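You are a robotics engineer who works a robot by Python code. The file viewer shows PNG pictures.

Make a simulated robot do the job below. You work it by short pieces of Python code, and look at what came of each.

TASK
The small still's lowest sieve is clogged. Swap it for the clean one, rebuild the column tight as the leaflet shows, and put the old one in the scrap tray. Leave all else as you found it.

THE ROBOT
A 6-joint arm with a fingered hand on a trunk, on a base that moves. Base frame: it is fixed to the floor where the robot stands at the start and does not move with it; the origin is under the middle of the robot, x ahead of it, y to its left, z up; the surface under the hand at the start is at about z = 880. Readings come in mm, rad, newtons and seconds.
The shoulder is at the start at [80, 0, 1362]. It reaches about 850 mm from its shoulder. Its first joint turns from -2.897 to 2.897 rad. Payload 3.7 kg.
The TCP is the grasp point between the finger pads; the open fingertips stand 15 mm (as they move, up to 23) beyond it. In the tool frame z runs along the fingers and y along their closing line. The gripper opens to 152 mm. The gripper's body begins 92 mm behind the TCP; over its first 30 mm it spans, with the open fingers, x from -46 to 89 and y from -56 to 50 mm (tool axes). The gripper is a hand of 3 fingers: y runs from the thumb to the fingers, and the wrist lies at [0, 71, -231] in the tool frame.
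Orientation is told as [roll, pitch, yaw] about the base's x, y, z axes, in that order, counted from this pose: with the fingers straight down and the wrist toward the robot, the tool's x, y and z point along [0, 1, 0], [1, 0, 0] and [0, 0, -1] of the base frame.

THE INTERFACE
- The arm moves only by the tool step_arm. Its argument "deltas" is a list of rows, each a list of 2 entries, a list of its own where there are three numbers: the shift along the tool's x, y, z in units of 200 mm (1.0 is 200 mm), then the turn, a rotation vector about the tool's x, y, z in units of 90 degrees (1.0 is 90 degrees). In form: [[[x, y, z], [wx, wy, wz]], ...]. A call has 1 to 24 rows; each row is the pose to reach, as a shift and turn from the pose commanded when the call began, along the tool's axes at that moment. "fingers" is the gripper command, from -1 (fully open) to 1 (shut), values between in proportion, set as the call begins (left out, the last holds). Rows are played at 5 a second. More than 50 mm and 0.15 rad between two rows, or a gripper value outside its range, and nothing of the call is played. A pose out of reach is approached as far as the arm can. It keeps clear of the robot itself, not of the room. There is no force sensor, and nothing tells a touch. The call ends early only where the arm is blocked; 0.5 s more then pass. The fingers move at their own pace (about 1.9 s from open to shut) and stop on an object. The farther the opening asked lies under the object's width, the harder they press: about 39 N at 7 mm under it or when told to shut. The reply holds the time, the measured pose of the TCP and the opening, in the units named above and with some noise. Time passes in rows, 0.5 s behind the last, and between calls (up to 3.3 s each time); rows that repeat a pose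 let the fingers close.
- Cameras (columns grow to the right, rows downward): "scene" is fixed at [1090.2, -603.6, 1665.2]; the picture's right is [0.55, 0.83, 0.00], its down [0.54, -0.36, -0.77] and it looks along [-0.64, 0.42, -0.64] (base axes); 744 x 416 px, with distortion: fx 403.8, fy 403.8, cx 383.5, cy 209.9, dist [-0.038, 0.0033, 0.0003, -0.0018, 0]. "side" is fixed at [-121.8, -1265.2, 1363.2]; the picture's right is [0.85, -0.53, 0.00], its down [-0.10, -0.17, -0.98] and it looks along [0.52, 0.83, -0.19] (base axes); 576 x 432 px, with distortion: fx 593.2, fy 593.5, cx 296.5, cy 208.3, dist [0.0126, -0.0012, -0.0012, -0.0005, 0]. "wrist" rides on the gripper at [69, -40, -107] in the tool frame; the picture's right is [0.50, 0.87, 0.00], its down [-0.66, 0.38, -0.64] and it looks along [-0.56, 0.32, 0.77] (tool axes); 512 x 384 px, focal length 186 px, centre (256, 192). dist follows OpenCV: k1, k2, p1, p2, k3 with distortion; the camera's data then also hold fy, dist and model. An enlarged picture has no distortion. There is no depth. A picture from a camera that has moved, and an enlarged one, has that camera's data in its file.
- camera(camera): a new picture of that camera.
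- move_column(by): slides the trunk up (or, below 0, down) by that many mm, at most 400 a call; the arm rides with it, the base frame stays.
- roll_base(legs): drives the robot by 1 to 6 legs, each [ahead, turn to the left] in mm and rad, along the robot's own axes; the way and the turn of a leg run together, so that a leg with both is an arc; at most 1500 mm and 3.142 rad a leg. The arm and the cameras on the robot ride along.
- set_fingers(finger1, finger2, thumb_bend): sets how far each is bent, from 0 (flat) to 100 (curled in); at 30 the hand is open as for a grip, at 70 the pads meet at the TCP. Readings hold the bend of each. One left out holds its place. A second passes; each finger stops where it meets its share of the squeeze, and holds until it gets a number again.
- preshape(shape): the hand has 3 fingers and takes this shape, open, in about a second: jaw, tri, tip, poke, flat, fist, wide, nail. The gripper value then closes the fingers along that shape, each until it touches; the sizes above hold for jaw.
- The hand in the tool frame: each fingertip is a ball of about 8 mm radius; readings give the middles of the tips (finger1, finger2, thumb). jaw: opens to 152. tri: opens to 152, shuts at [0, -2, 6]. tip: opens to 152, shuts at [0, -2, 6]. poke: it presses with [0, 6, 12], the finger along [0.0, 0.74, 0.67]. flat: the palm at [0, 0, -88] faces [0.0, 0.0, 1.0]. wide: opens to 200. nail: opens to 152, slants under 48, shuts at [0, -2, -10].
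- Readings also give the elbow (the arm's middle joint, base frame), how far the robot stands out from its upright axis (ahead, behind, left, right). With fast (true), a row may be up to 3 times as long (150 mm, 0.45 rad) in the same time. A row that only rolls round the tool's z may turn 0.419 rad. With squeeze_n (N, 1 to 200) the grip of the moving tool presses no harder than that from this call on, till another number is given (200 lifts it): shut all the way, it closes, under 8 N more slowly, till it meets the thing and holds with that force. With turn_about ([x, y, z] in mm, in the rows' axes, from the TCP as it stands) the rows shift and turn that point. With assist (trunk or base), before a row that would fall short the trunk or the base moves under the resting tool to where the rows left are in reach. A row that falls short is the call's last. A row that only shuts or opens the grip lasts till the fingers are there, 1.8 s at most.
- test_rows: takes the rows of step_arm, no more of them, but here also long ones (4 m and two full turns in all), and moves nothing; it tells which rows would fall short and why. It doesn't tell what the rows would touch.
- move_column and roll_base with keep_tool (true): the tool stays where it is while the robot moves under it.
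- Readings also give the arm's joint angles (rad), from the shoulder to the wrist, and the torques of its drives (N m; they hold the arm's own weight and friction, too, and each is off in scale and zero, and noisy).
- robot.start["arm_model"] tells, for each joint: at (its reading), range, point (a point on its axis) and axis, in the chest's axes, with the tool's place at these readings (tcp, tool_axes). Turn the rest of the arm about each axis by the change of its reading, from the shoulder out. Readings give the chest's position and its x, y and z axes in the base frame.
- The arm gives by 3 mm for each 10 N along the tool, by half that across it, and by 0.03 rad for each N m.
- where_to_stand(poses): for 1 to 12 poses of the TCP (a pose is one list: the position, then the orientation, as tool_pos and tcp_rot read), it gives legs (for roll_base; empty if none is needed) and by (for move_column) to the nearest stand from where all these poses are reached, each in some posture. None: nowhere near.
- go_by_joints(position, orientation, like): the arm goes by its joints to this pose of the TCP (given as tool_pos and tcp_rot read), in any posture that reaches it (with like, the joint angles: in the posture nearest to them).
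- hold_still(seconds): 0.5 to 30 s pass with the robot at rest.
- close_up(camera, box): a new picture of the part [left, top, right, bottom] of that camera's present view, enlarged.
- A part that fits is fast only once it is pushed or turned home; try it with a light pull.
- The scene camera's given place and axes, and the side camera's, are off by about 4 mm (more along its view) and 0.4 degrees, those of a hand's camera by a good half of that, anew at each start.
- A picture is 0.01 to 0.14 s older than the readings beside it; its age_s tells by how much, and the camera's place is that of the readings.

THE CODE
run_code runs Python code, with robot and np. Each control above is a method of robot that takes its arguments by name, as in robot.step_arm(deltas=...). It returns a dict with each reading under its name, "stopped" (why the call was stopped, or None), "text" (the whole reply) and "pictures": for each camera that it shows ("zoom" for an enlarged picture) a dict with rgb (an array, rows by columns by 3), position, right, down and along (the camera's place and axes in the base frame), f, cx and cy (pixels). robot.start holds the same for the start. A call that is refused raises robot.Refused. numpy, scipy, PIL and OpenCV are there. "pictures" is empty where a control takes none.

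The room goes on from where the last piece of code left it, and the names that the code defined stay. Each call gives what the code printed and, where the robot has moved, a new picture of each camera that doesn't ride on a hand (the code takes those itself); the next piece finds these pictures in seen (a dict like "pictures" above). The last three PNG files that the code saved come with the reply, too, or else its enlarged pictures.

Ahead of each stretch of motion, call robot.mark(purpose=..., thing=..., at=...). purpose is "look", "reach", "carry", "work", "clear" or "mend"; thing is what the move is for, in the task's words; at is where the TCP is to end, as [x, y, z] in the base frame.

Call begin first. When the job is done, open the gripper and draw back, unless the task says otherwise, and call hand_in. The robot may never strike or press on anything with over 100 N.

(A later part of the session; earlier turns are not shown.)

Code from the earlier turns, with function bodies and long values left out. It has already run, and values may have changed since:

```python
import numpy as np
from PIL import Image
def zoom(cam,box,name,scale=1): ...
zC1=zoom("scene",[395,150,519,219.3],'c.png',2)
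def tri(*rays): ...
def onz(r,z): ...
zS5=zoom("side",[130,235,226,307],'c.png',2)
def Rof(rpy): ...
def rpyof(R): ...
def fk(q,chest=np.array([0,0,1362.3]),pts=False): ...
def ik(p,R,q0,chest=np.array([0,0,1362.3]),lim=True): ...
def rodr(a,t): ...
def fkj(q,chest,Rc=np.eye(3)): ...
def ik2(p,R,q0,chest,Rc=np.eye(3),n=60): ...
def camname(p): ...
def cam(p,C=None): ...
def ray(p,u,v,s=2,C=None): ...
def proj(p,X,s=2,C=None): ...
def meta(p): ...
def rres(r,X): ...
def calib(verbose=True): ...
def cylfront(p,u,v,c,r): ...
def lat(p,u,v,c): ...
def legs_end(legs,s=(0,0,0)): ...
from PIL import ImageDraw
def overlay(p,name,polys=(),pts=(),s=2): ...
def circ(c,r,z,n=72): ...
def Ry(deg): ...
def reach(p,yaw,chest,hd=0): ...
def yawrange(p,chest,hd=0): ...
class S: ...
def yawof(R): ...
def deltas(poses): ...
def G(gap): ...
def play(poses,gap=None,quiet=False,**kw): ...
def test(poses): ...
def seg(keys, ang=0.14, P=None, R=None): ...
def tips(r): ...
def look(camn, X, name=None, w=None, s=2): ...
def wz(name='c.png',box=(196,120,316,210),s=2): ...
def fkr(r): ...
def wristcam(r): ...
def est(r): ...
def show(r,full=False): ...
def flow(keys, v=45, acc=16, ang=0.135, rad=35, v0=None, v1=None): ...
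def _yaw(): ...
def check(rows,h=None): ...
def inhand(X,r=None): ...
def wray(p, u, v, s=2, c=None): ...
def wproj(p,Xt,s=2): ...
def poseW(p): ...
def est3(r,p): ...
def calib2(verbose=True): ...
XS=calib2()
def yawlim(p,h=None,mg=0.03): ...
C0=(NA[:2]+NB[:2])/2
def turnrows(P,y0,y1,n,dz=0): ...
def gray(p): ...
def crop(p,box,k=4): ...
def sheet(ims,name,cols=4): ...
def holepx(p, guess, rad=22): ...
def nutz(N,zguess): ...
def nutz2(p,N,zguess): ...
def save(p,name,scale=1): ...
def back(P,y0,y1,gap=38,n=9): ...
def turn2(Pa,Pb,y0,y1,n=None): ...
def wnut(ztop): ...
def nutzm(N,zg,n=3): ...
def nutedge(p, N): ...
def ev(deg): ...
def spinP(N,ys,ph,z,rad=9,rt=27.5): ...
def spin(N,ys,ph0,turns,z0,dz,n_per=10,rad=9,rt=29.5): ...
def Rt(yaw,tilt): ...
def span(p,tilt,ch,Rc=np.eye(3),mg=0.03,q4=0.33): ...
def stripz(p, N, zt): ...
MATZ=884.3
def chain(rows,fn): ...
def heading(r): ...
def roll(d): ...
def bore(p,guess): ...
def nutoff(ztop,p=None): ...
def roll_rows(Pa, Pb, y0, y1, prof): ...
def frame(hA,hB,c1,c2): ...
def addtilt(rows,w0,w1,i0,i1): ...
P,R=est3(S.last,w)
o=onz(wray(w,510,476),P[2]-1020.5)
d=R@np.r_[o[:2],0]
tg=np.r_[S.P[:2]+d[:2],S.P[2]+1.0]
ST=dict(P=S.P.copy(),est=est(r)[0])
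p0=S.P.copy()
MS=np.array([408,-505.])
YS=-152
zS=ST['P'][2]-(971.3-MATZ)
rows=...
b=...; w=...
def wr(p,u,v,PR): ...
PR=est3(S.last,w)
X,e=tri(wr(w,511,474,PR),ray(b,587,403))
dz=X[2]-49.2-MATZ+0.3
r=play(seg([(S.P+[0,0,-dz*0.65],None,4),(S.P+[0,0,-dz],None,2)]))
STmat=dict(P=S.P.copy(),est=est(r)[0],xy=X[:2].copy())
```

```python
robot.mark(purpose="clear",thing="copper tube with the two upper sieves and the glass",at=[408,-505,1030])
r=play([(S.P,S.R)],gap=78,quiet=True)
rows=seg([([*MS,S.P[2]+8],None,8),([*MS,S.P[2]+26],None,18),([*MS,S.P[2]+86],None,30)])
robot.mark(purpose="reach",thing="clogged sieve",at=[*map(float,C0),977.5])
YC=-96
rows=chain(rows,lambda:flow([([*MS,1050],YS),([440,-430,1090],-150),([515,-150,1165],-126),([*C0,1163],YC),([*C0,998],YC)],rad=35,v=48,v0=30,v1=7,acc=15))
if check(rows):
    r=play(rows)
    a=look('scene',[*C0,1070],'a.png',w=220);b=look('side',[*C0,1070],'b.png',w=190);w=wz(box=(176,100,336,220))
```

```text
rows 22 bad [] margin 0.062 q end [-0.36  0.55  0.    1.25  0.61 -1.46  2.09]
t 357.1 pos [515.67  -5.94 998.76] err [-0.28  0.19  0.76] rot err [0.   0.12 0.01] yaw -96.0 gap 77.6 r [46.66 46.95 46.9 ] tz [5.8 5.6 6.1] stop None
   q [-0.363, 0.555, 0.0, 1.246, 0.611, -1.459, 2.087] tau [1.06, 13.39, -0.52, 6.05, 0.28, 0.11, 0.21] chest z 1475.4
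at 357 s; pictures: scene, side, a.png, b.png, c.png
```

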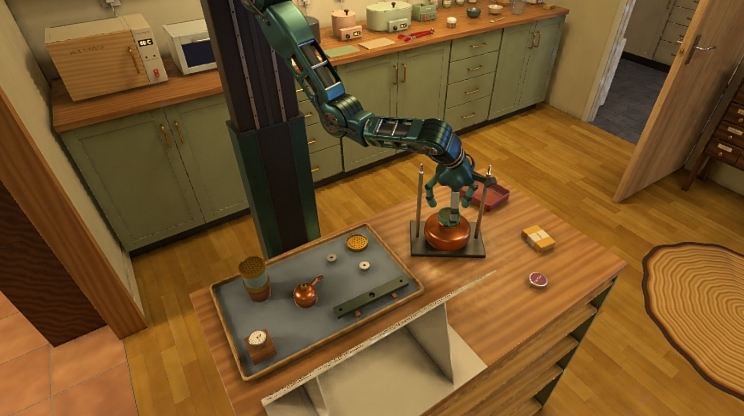

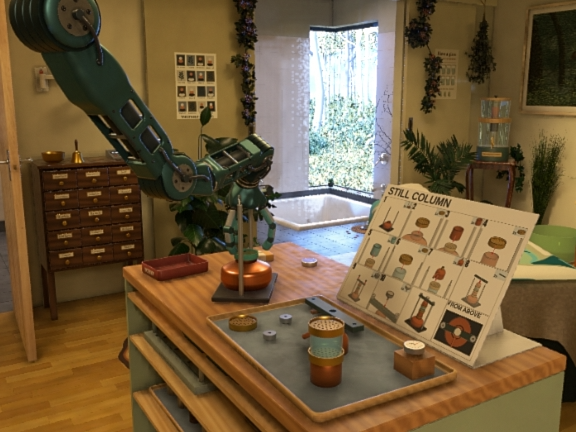

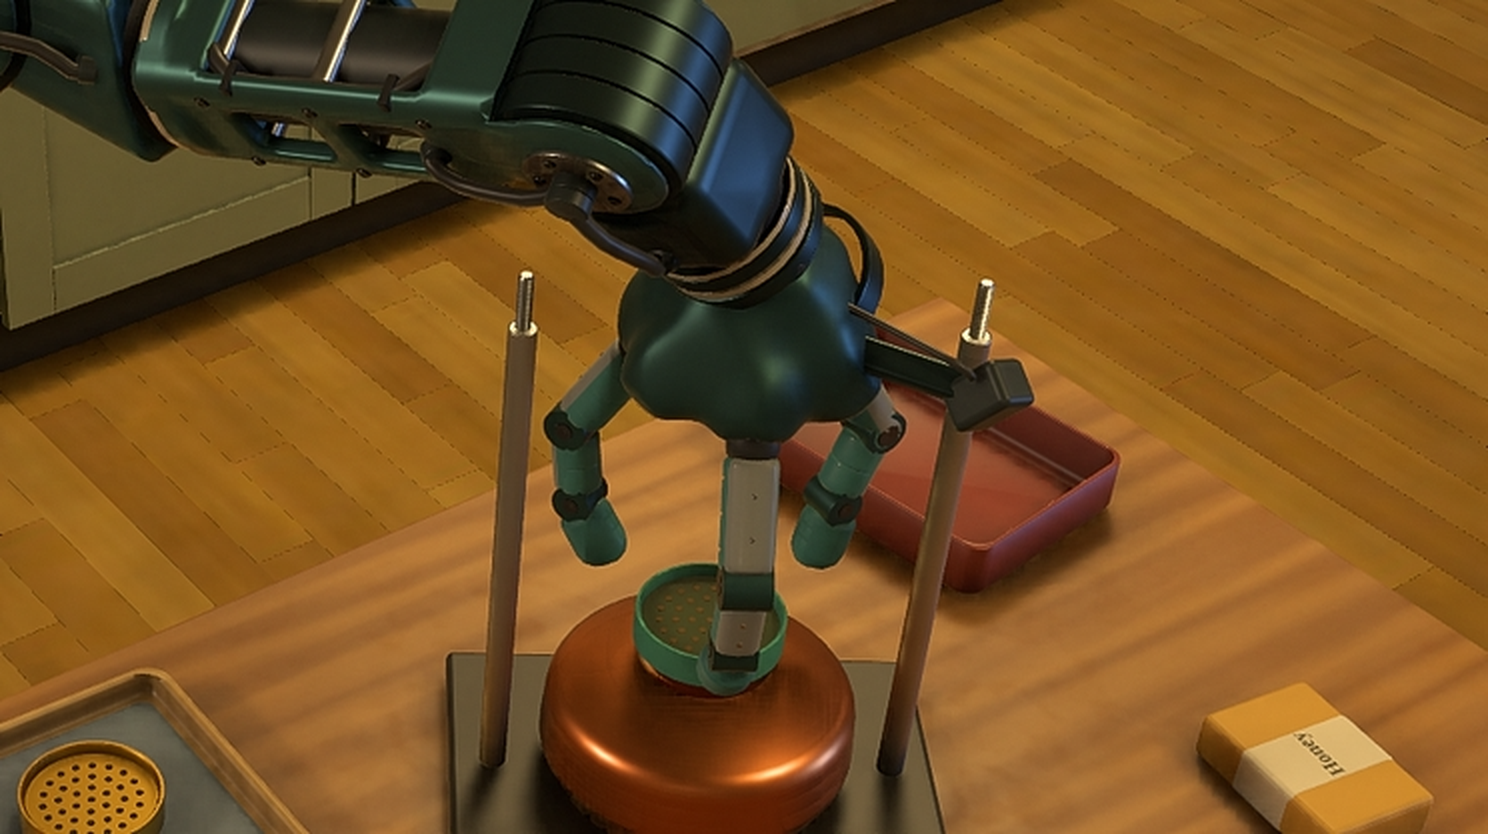

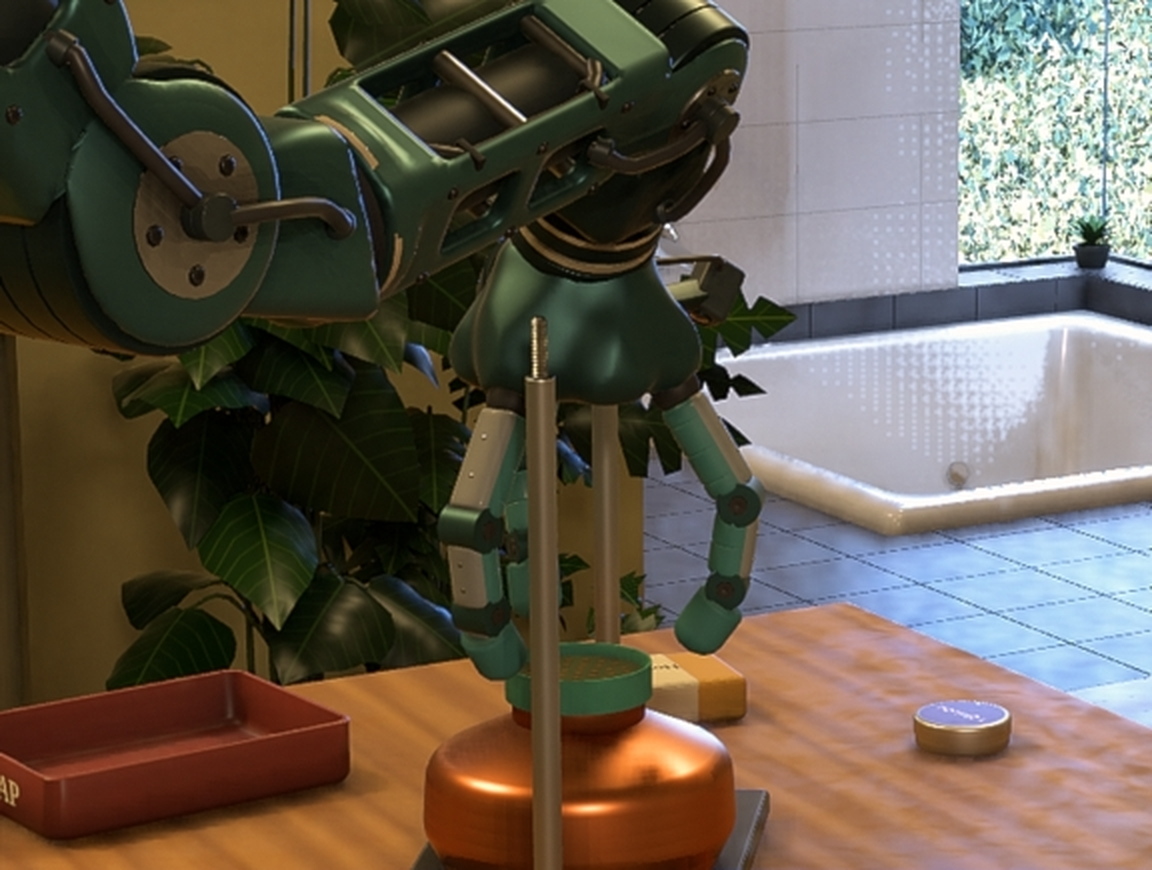

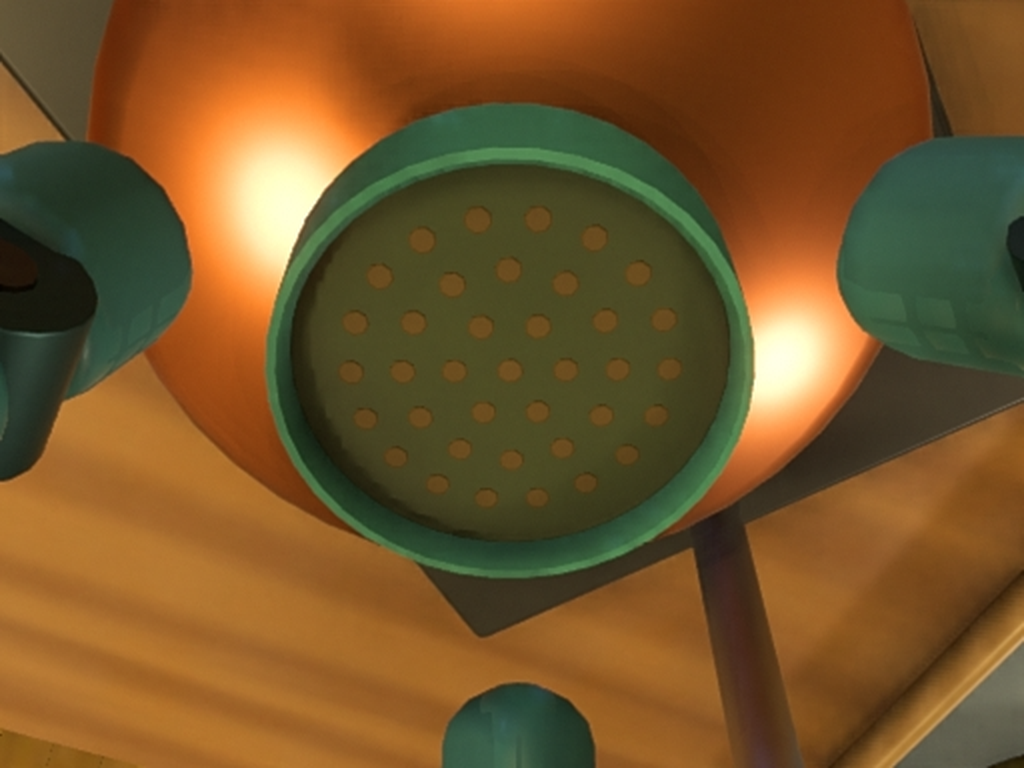

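```python
P,R=est3(S.last,w);o=onz(wray(w,511,370),P[2]-971.7);d=R@np.r_[o[:2],0];print(o,d,P,P+d)
tg=np.r_[S.P[:2]+d[:2],977.6]
r=play(seg([(tg+[0,0,5],None,8),(tg,None,3)]),quiet=True)
r=play([(S.P,S.R)],gap=0,squeeze_n=14)
SV=dict(P=S.P.copy(),est=est(r)[0]);w_sv0=wz(None,box=(176,110,336,230));b_sv0=look('side',[*C0,980]);a_sv0=look('scene',[*C0,980])
robot.mark(purpose="carry",thing="clogged sieve",at=[417,223,904])
p0=S.P.copy()
r=play(seg([(p0+[0,0,6],None,3),(p0+[0,0,22],None,8)]))
a=look('scene',[*C0,980],'a.png',s=1.5);b=look('side',[*C0,980],'b.png');w=wz(box=(176,110,336,230))
```

```text
[-0.26 -0.16 27.22] [-0.24  0.19  0.  ] [515.65  -5.88 998.92] [515.41  -5.69 998.92]
t 359.7 pos [515.63  -5.3  978.27] err [-0.08  0.64  0.67] rot err [-0.01  0.16 -0.06] yaw -96.1 gap 54.8 r [35.95 33.68 35.  ] tz [5.8 5.7 5.6] stop None
   q [-0.363, 0.55, 0.0, 1.178, 0.618, -1.398, 2.047] tau [0.79, 15.05, -0.73, 5.31, 0.46, 0.33, 0.24] chest z 1475.4
t 361.0 pos [515.59  -5.7  998.86] err [-0.12  0.24 -0.74] rot err [ 0.01  0.15 -0.05] yaw -96.0 gap 54.2 r [35.95 33.68 35.  ] tz [5.8 5.7 5.6] stop None
   q [-0.363, 0.553, 0.0, 1.251, 0.611, -1.461, 2.091] tau [0.24, 14.95, -0.31, 5.59, 0.36, 0.35, 0.1] chest z 1475.4
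at 361 s; pictures: scene, side, a.png, b.png, c.png
```

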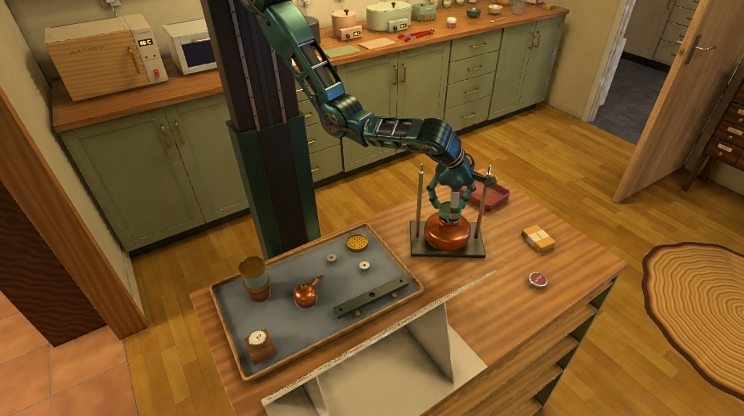

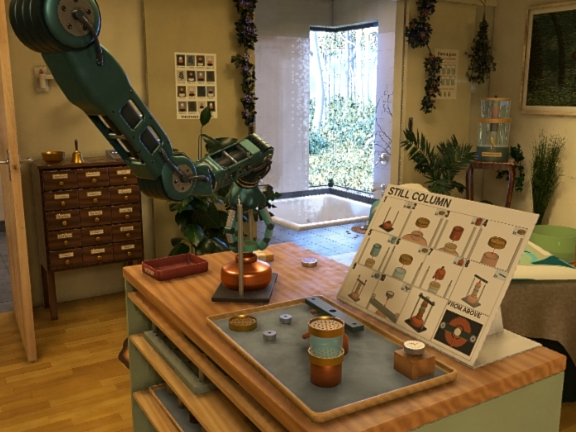

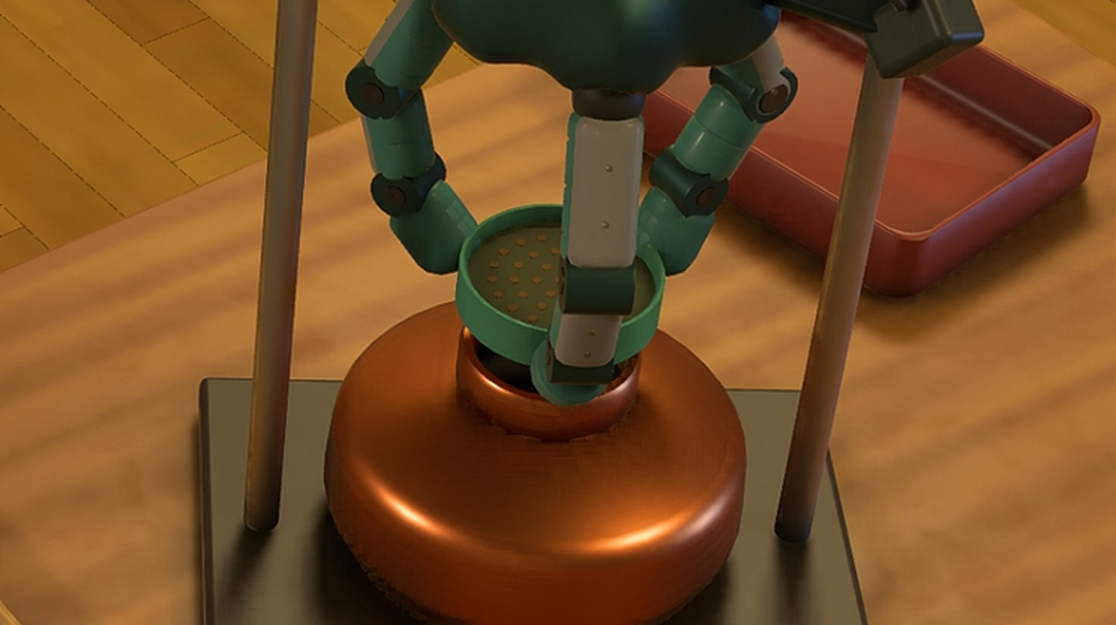

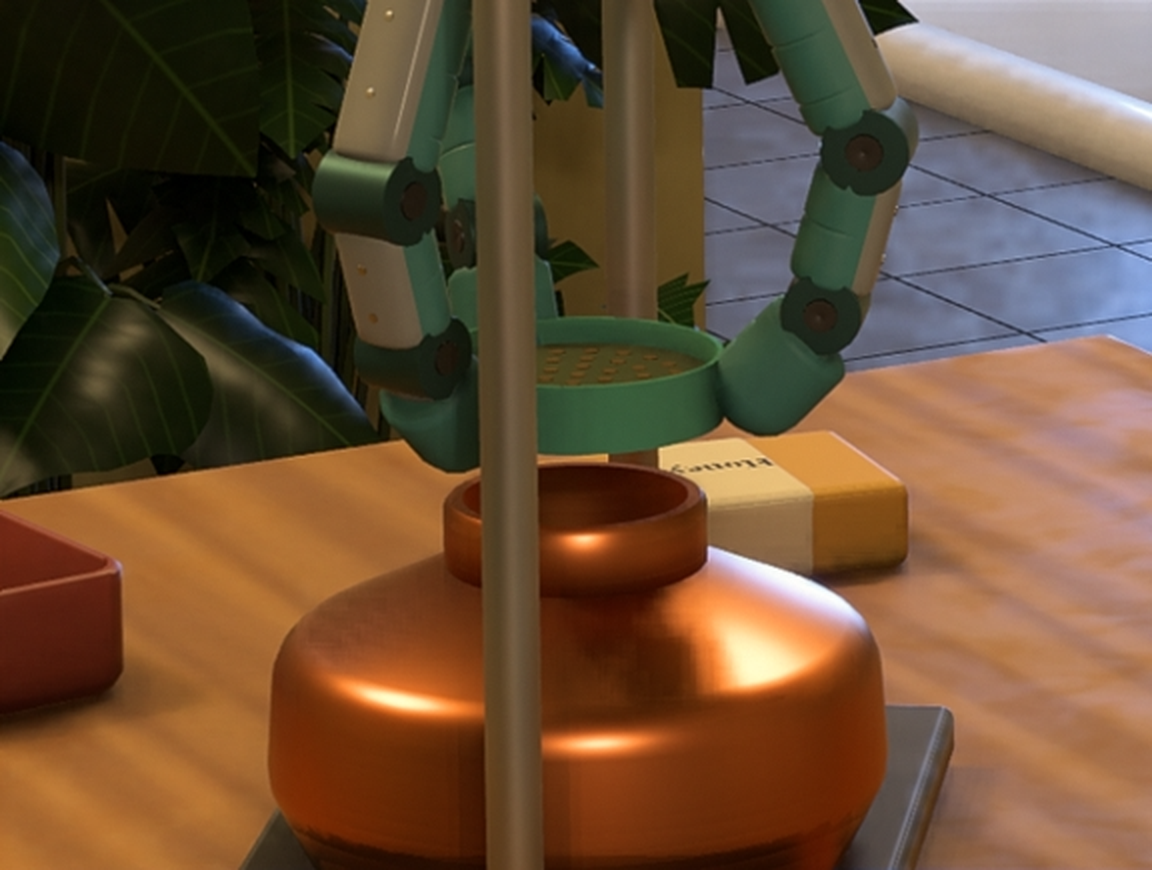

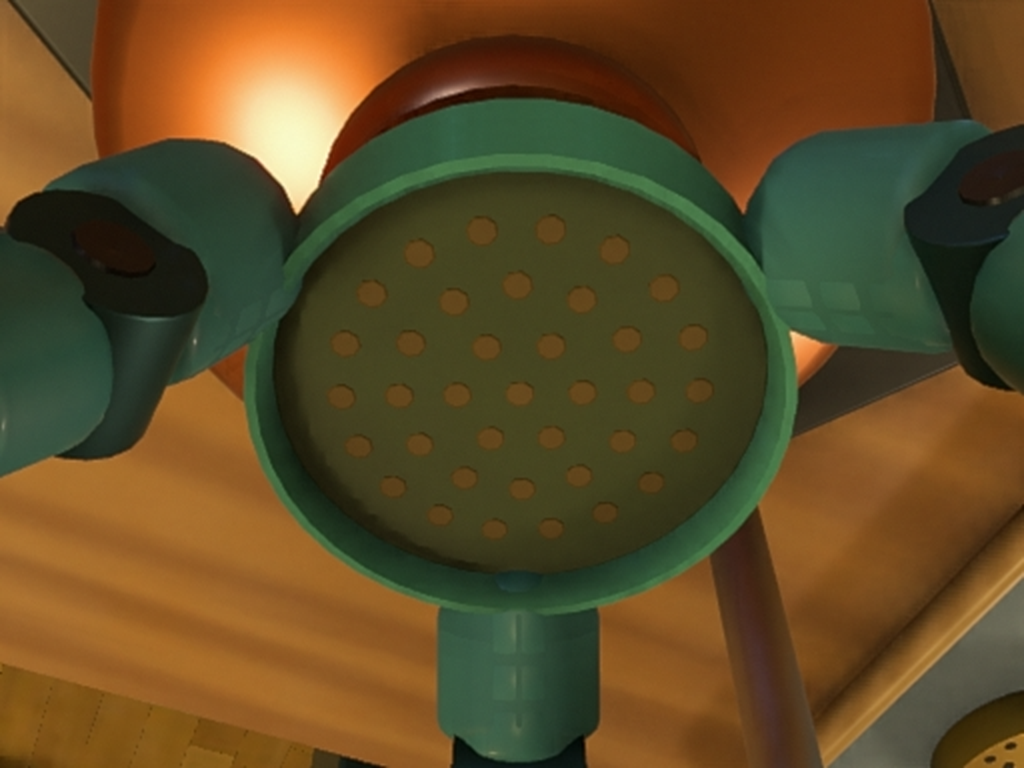

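```python
zT=look('scene',[417,223,900],w=124)
def rect(c,az,L,W,z):
    e1,e2=ev(az),ev(az+90);return np.array([np.r_[c+sx*L/2*e1+sy*W/2*e2,z] for sx,sy in ((1,1),(1,-1),(-1,-1),(-1,1),(1,1))])
# inner rim edges from the earlier pictures
print('near long, inner',[onz(ray(zC1,u,v),909.6) for u,v in ((835,495),(1020,608))],'far long, inner',[onz(ray(zC1,u,v),909.6) for u,v in ((1150,357),(1340,476))])
print('end inner',[onz(ray(zC1,u,v),909.6) for u,v in ((1160,643),(1345,521))])
print(tri(ray(zS5,935,315),ray(zC1,1125,660)),tri(ray(zS5,712,221),ray(zC1,1372,497)),[onz(ray(zS5,u,v),909.6) for u,v in ((143,328),(345,436),(200,353),(300,408))])
cT=np.array([416.5,223.]);
overlay(zT,'a.png',[(rect(cT,6,146,104,909.6),'cyan')]);overlay(zS5,'b.png',[(rect(cT,6,146,104,909.6),'cyan')])
```

```text
near long, inner [array([401.87, 165.62, 909.6 ]), array([463.33, 172.02, 909.6 ])] far long, inner [array([403.24, 278.84, 909.6 ]), array([469.47, 281.17, 909.6 ])]
end inner [array([493.2 , 191.16, 909.6 ]), array([483.79, 267.64, 909.6 ])]
(array([493.3 , 178.81, 909.8 ]), [0.03, 0.03]) (array([480.62, 281.11, 909.49]), [0.19, 0.19]) [array([338.01, 262.47, 909.6 ]), array([349.56, 160.25, 909.6 ]), array([342.72, 236.69, 909.6 ]), array([348.03, 184.94, 909.6 ])]
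at 361 s; pictures: a.png, b.png
```

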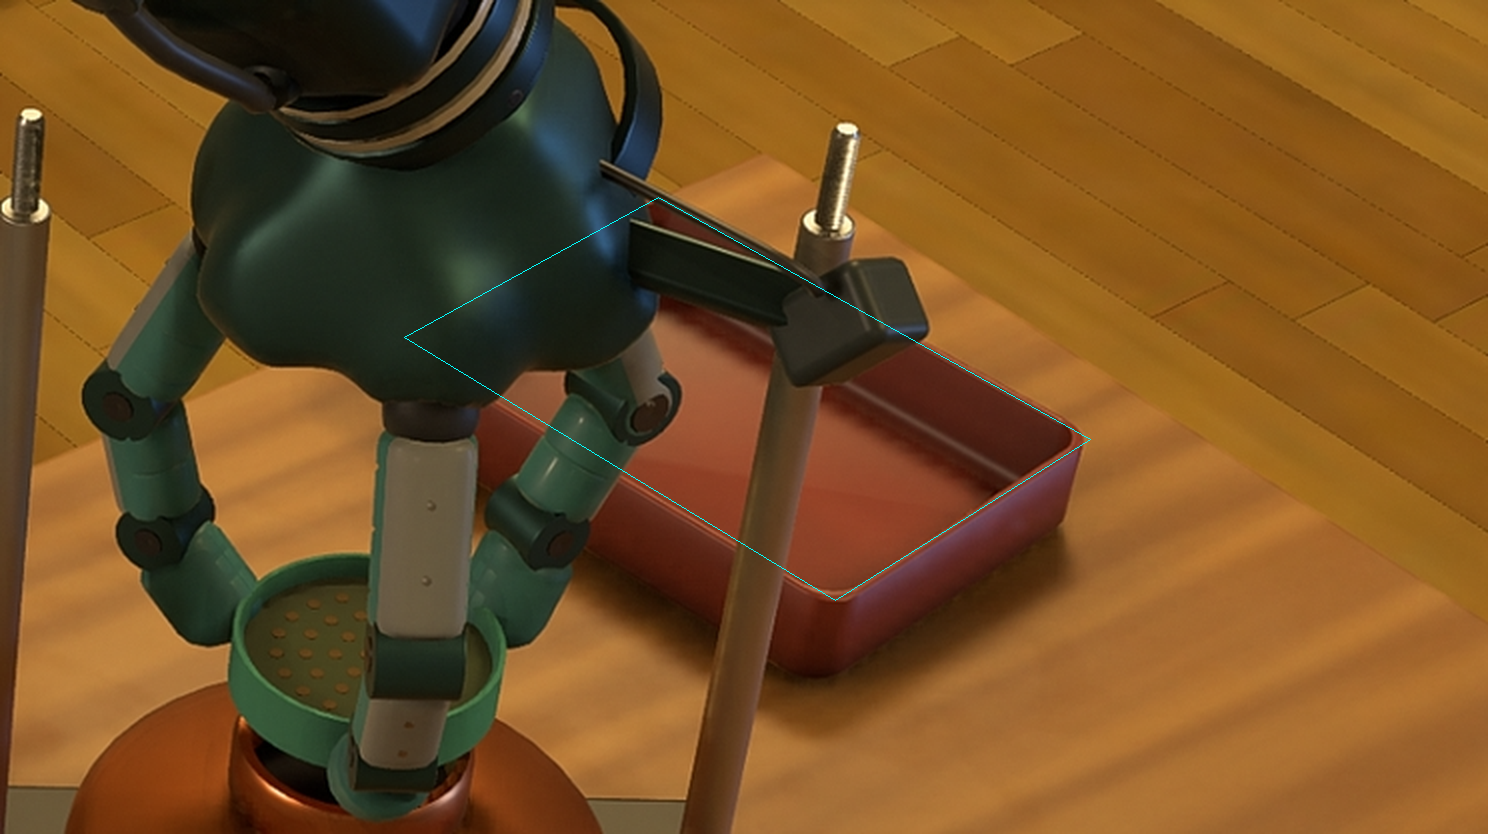

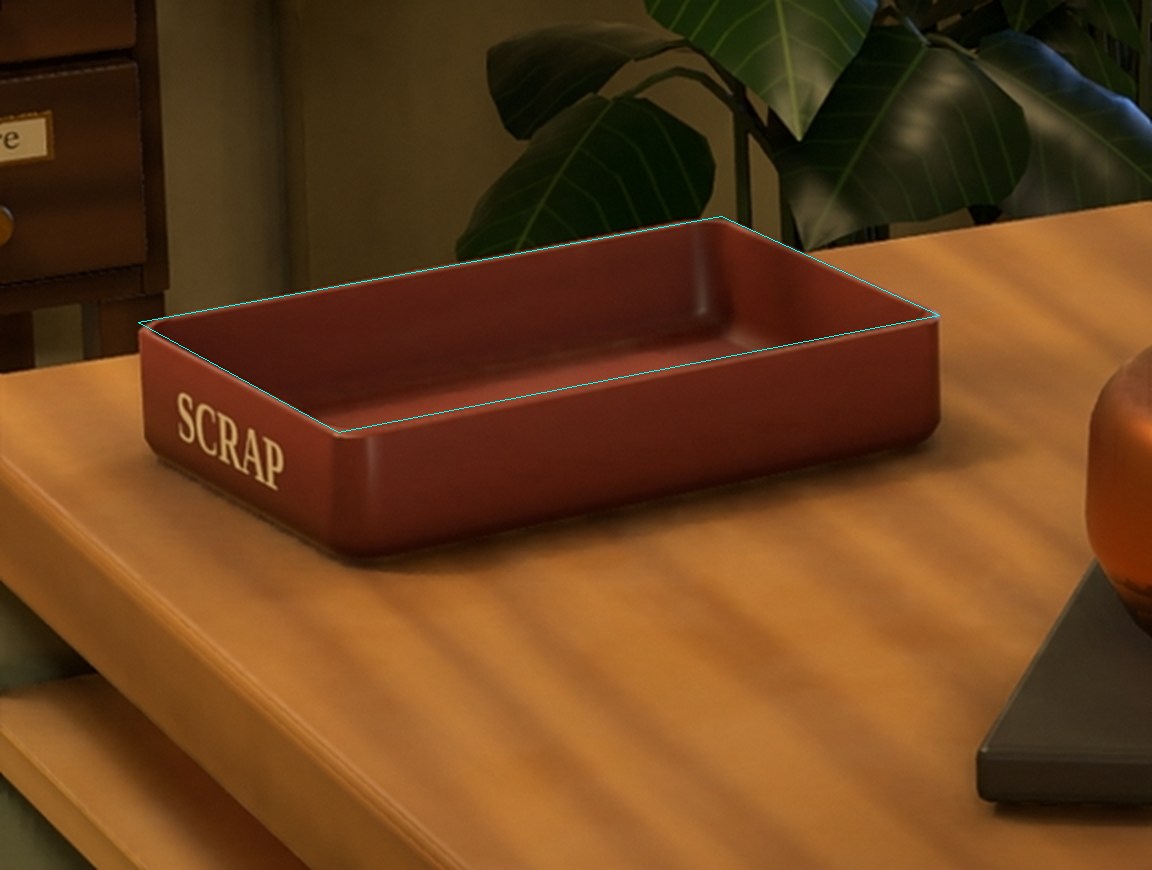

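```python
cT=np.array([416,222.]);PT_=cT-11*ev(96);YT=-84
rows=flow([([*S.P[:2],1162],-96),([440,130,1160],-92),([*PT_,1080],YT),([*PT_,1015],YT)],rad=45,v=48,v1=8,acc=15)
if check(rows):
    r=play(rows)
    r=robot.move_column(by=-80);S.P=S.P+[0,0,-80];show(r)
    a=look('scene',[*cT,925],'a.png',s=1.5);b=look('side',[*cT,925],'b.png',s=1.5);w=wz(box=(126,75,386,270))
    PR=est3(S.last,w);rc=rect(cT,6,146,104,909.6)
    im=Image.open('c.png');dd=ImageDraw.Draw(im);dd.line([tuple(x) for x in wproj(w,(rc-PR[0])@PR[1])],fill='cyan');im.save('c.png')
```

```text
rows 13 bad [] margin 0.164 q end [-0.82  0.77  0.    0.89  0.54 -1.21  2.22]
t 364.3 pos [ 416.19  210.97 1016.49] err [-0.96 -0.09  1.49] rot err [-0.2   0.14  0.14] yaw -83.9 gap 53.6 r [35.95 33.68 35.  ] tz [5.8 5.7 5.6] stop None
   q [-0.822, 0.777, 0.0, 0.894, 0.536, -1.218, 2.227] tau [1.26, 16.77, -0.72, 5.56, 0.46, 0.54, 0.03] chest z 1475.4
t 365.8 pos [417.32 211.43 936.98] err [0.17 0.37 1.98] rot err [-0.23  0.06  0.16] yaw -83.8 gap 53.6 r [35.95 33.68 35.  ] tz [5.8 5.7 5.6] stop None
   q [-0.822, 0.777, 0.0, 0.899, 0.534, -1.223, 2.229] tau [0.4, 17.11, -0.93, 5.24, 0.44, 0.61, 0.08] chest z 1394.3
at 366 s; pictures: scene, side, a.png, b.png, c.png
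```

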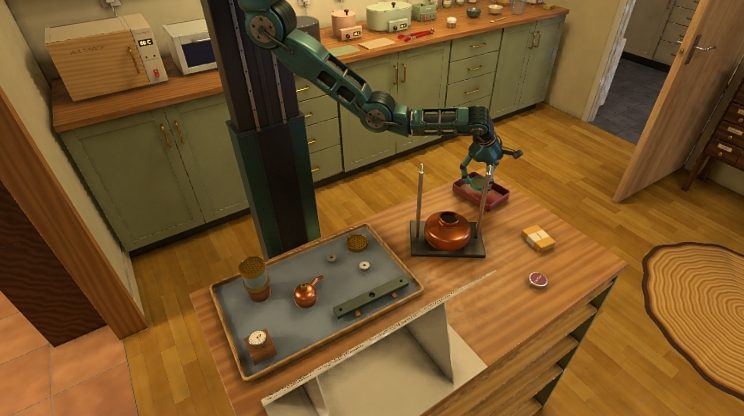

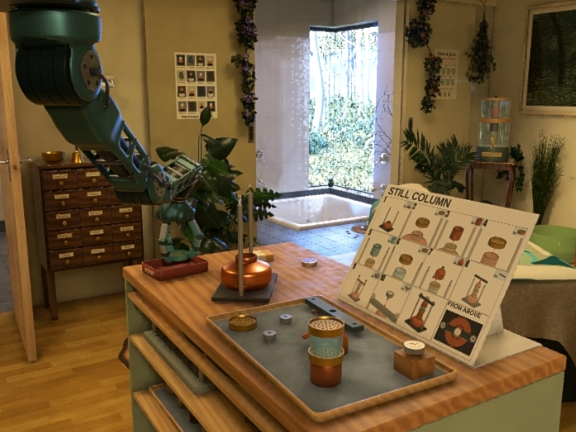

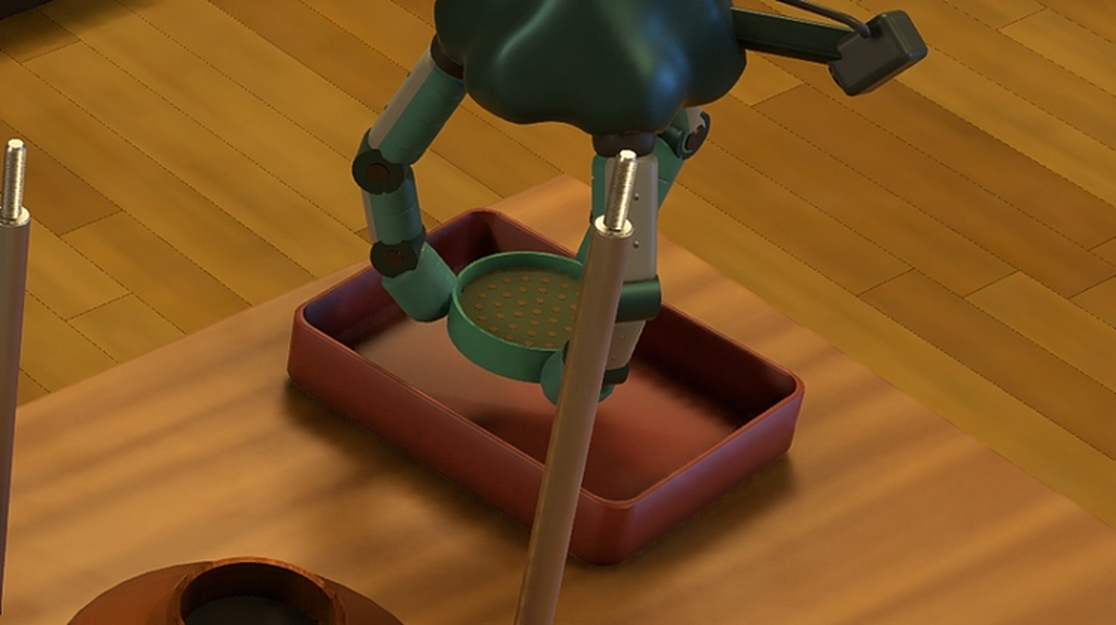

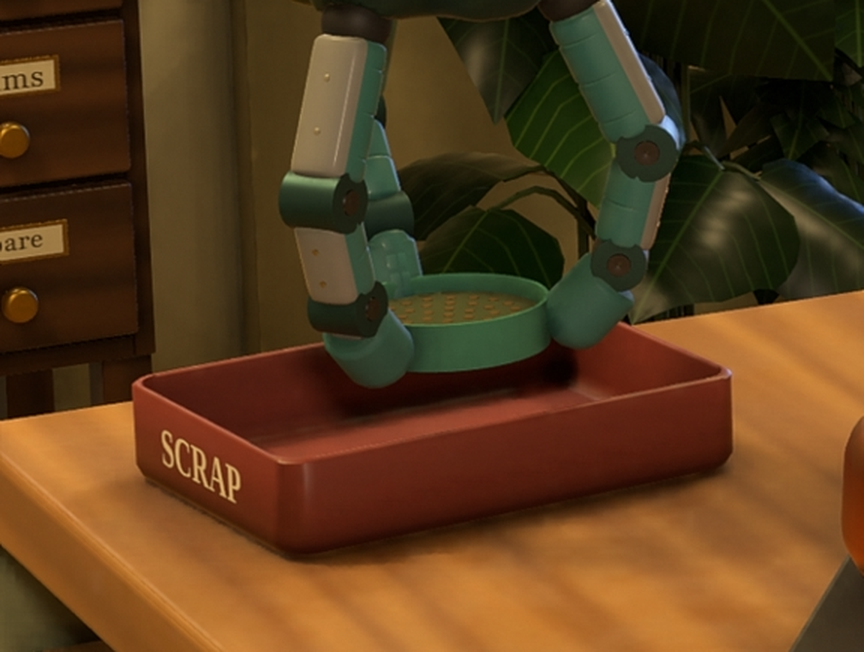

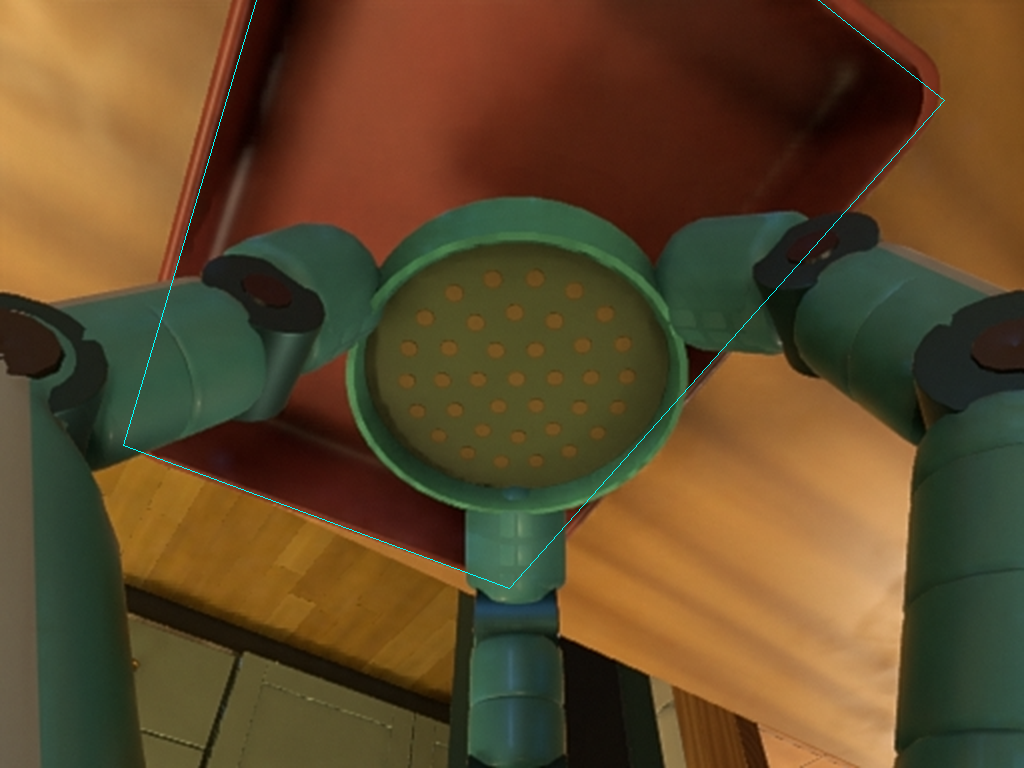

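```python
p0=S.P.copy();z=902.5-(PR[0][2]-S.P[2])
r=play(seg([(np.r_[p0[:2],z+8],None,9),(np.r_[p0[:2],z],None,4)]))
robot.mark(purpose="clear",thing="clogged sieve",at=[417,211,982])
r=play([(S.P,S.R)],gap=65)
a=look('scene',[*cT,925],'a.png',s=1.2)
r=robot.move_column(by=80);S.P=S.P+[0,0,80];show(r)
b=look('scene',[*cT,925],'b.png',s=1.2);w=wz(box=(126,45,386,240),s=1.5)
```

```text
t 367.3 pos [416.2  211.9  902.85] err [-0.95  0.84  2.2 ] rot err [ 0.04 -0.12  0.17] yaw -83.8 gap 54.1 r [35.95 33.68 35.  ] tz [5.8 5.7 5.6] stop None
   q [-0.822, 0.784, 0.0, 0.752, 0.569, -1.098, 2.145] tau [1.27, 17.29, -0.79, 6.07, 0.3, 0.28, 0.2] chest z 1394.3
t 368.4 pos [415.35 211.12 902.48] err [-1.8   0.06  1.83] rot err [ 0.   -0.06  0.17] yaw -83.8 gap 63.8 r [40.53 40.21 39.9 ] tz [5.5 7.  6.1] stop None
   q [-0.822, 0.78, 0.0, 0.757, 0.569, -1.101, 2.147] tau [1.21, 16.21, -0.28, 5.64, 0.18, 0.32, 0.14] chest z 1394.3
t 369.9 pos [415.04 210.79 981.29] err [-2.11 -0.27  0.63] rot err [-0.02 -0.05  0.15] yaw -83.8 gap 64.1 r [40.53 40.21 39.9 ] tz [5.5 7.  6.1] stop None
   q [-0.822, 0.785, 0.0, 0.742, 0.571, -1.093, 2.142] tau [0.64, 16.68, -0.64, 4.66, 0.16, 0.26, 0.17] chest z 1474.8
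at 370 s; pictures: scene, side, a.png, b.png, c.png
```

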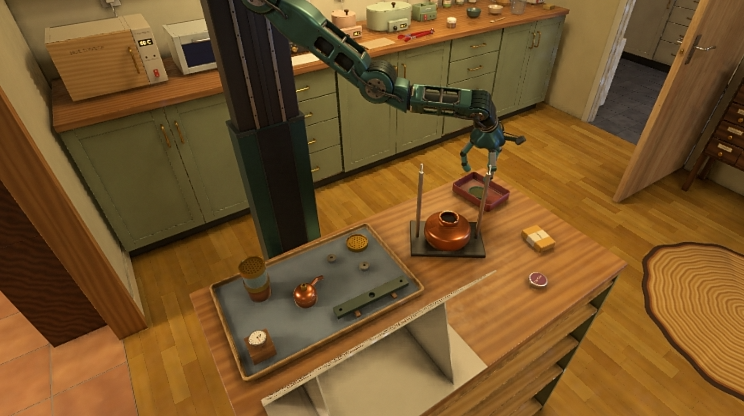

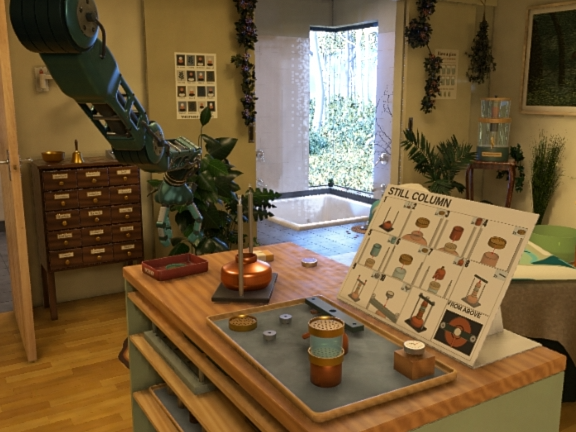

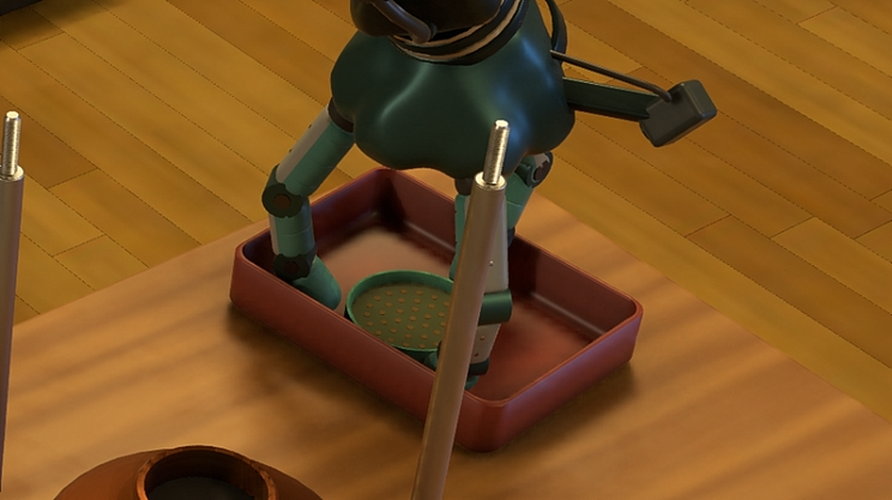

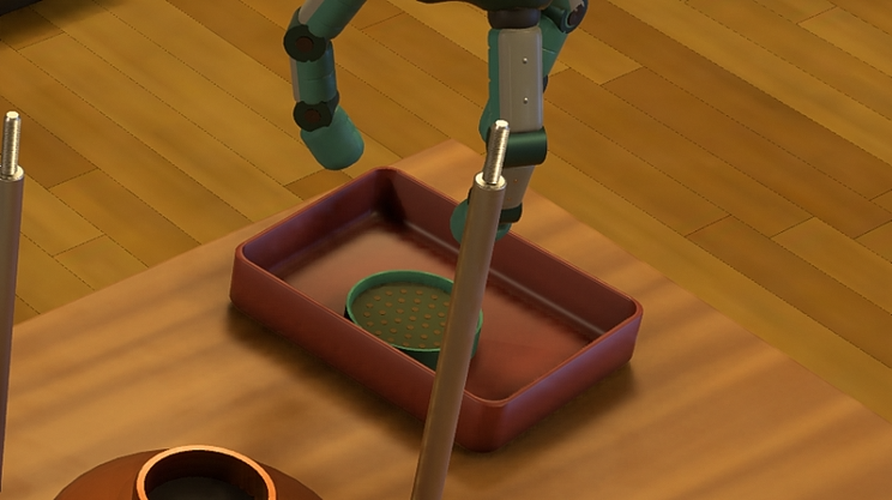

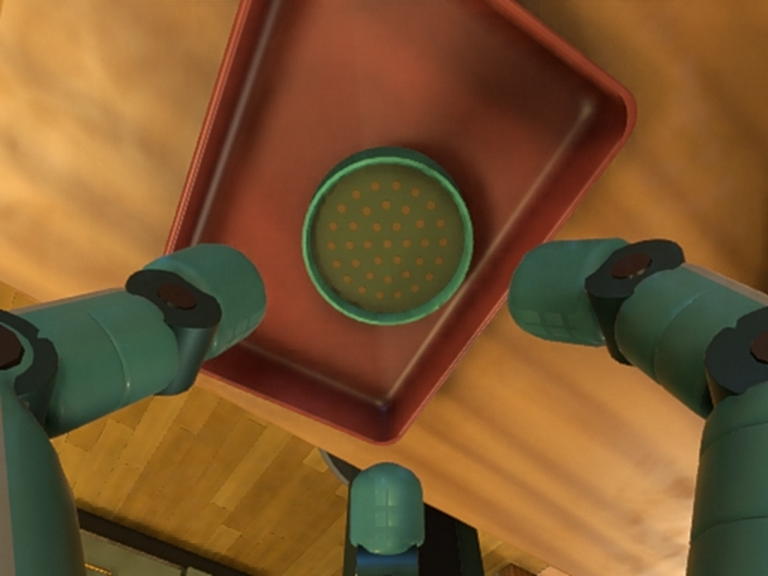

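```python
aC=look('scene',[385,-205,890]);bC=look('side',[385,-205,890])
sv=XS['sieve'][:2]
def rimlines(zr,dx,dy,az=-2.2):
    e1,e2=ev(az),ev(az+90);c=sv-dx*e1+dy*e2
    return np.array([np.r_[c-130*e2,zr],np.r_[c,zr],np.r_[c+130*e1,zr]])
for p,n in ((aC,'a.png'),(bC,'b.png')):
    overlay(p,n,[(rimlines(896,50,57),'cyan'),(rimlines(884.4,50,57),'yellow'),(circ(sv,29.8,898.4),'red')])
print(yawlim([*sv,901],mg=0.02),yawlim([*sv,930],mg=0.02),yawlim([*sv,980],mg=0.02),yawlim([335,0,1000]),yawlim([345,-120,985]),yawlim([365,-40,1070]))
```

```text
(-169, -65) (-167, -75) (-167, -89) (-127, -53) (-145, -73) (-133, -81)
at 370 s; pictures: a.png, b.png
```

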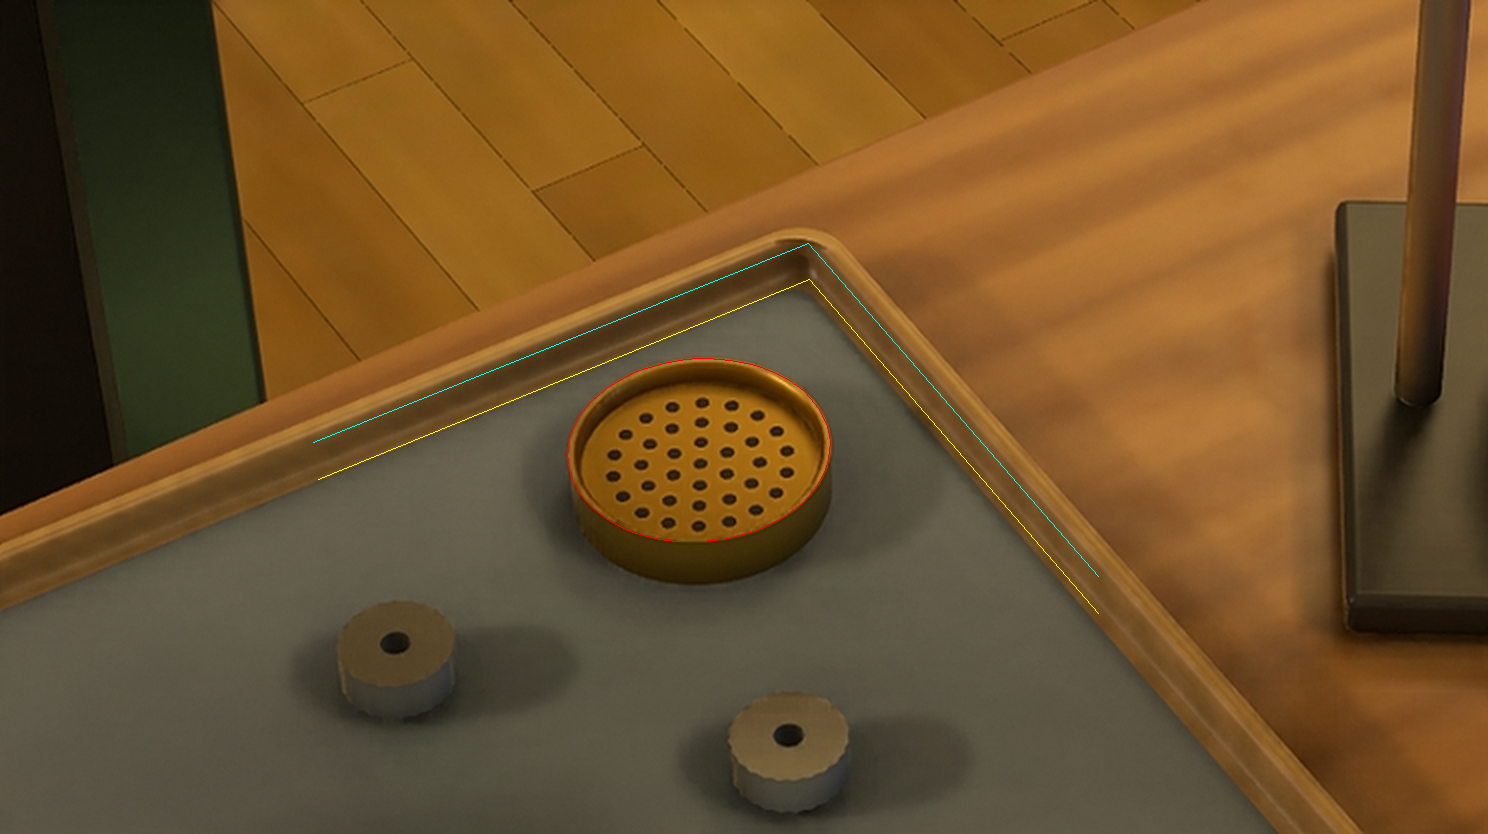

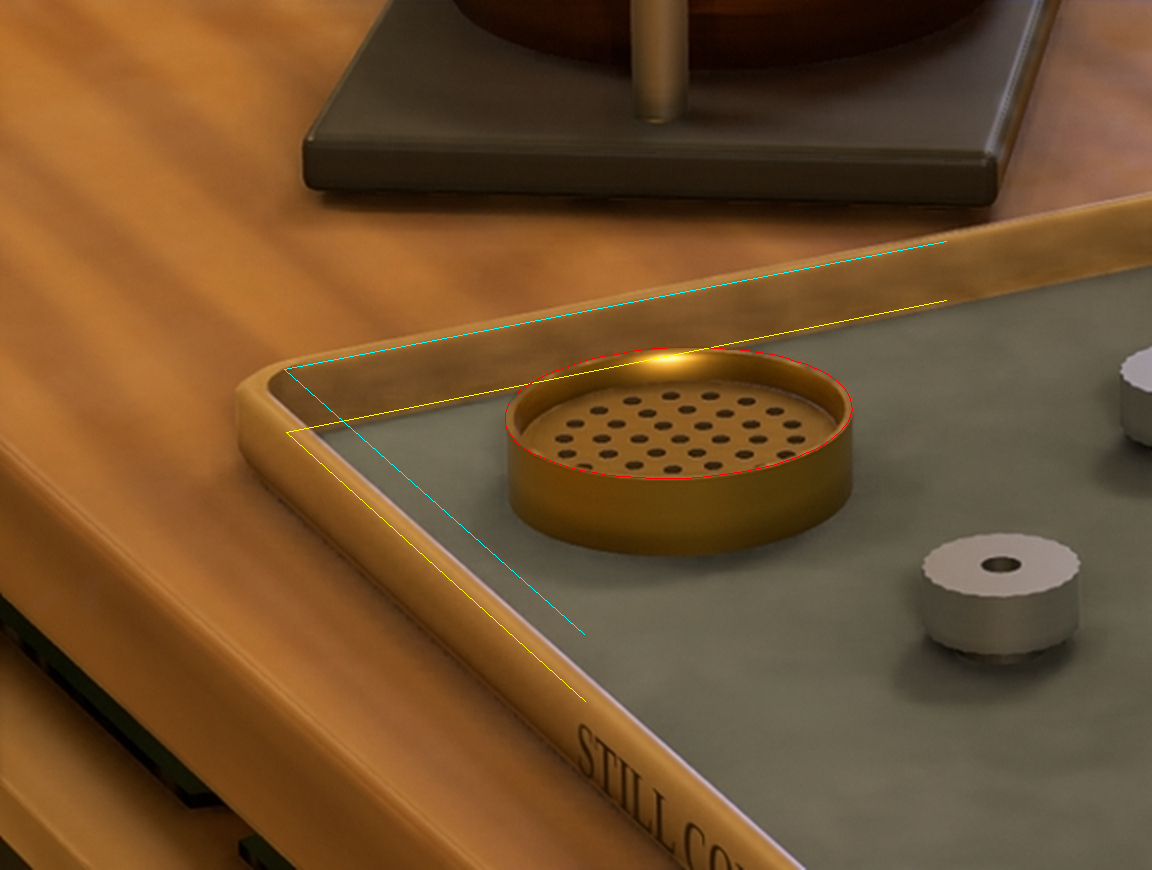

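```python
robot.mark(purpose="reach",thing="clean sieve",at=[*map(float,sv),901.3])
YN=-165.5
rows=flow([([405,170,1060],-92),([358,-10,1072],-120),([360,-125,1062],-142),([*sv,985],YN+1),([*sv,916],YN)],rad=40,v=48,v1=7,acc=15)
if check(rows):
    r=play(rows,gap=71)
    a=look('scene',[*sv,905],'a.png',s=1.5);b=look('side',[*sv,905],'b.png',s=1.5);w=wz(box=(176,110,336,230))
```

```text
rows 16 bad [] margin 0.091 q end [-0.02 -0.12  0.    1.88  0.16 -1.08  2.9 ]
t 373.5 pos [ 394.8  -224.61  917.17] err [-1.35 -1.46  1.17] rot err [-0.02  0.08  0.32] yaw -165.2 gap 71.2 r [44.29 43.31 44.1 ] tz [5.3 6.7 6.2] stop None
   q [-0.014, -0.12, 0.0, 1.885, 0.168, -1.086, 2.883] tau [0.85, 4.42, -1.1, 5.69, -0.01, 0.68, 0.15] chest z 1474.8
at 374 s; pictures: scene, side, a.png, b.png, c.png
```

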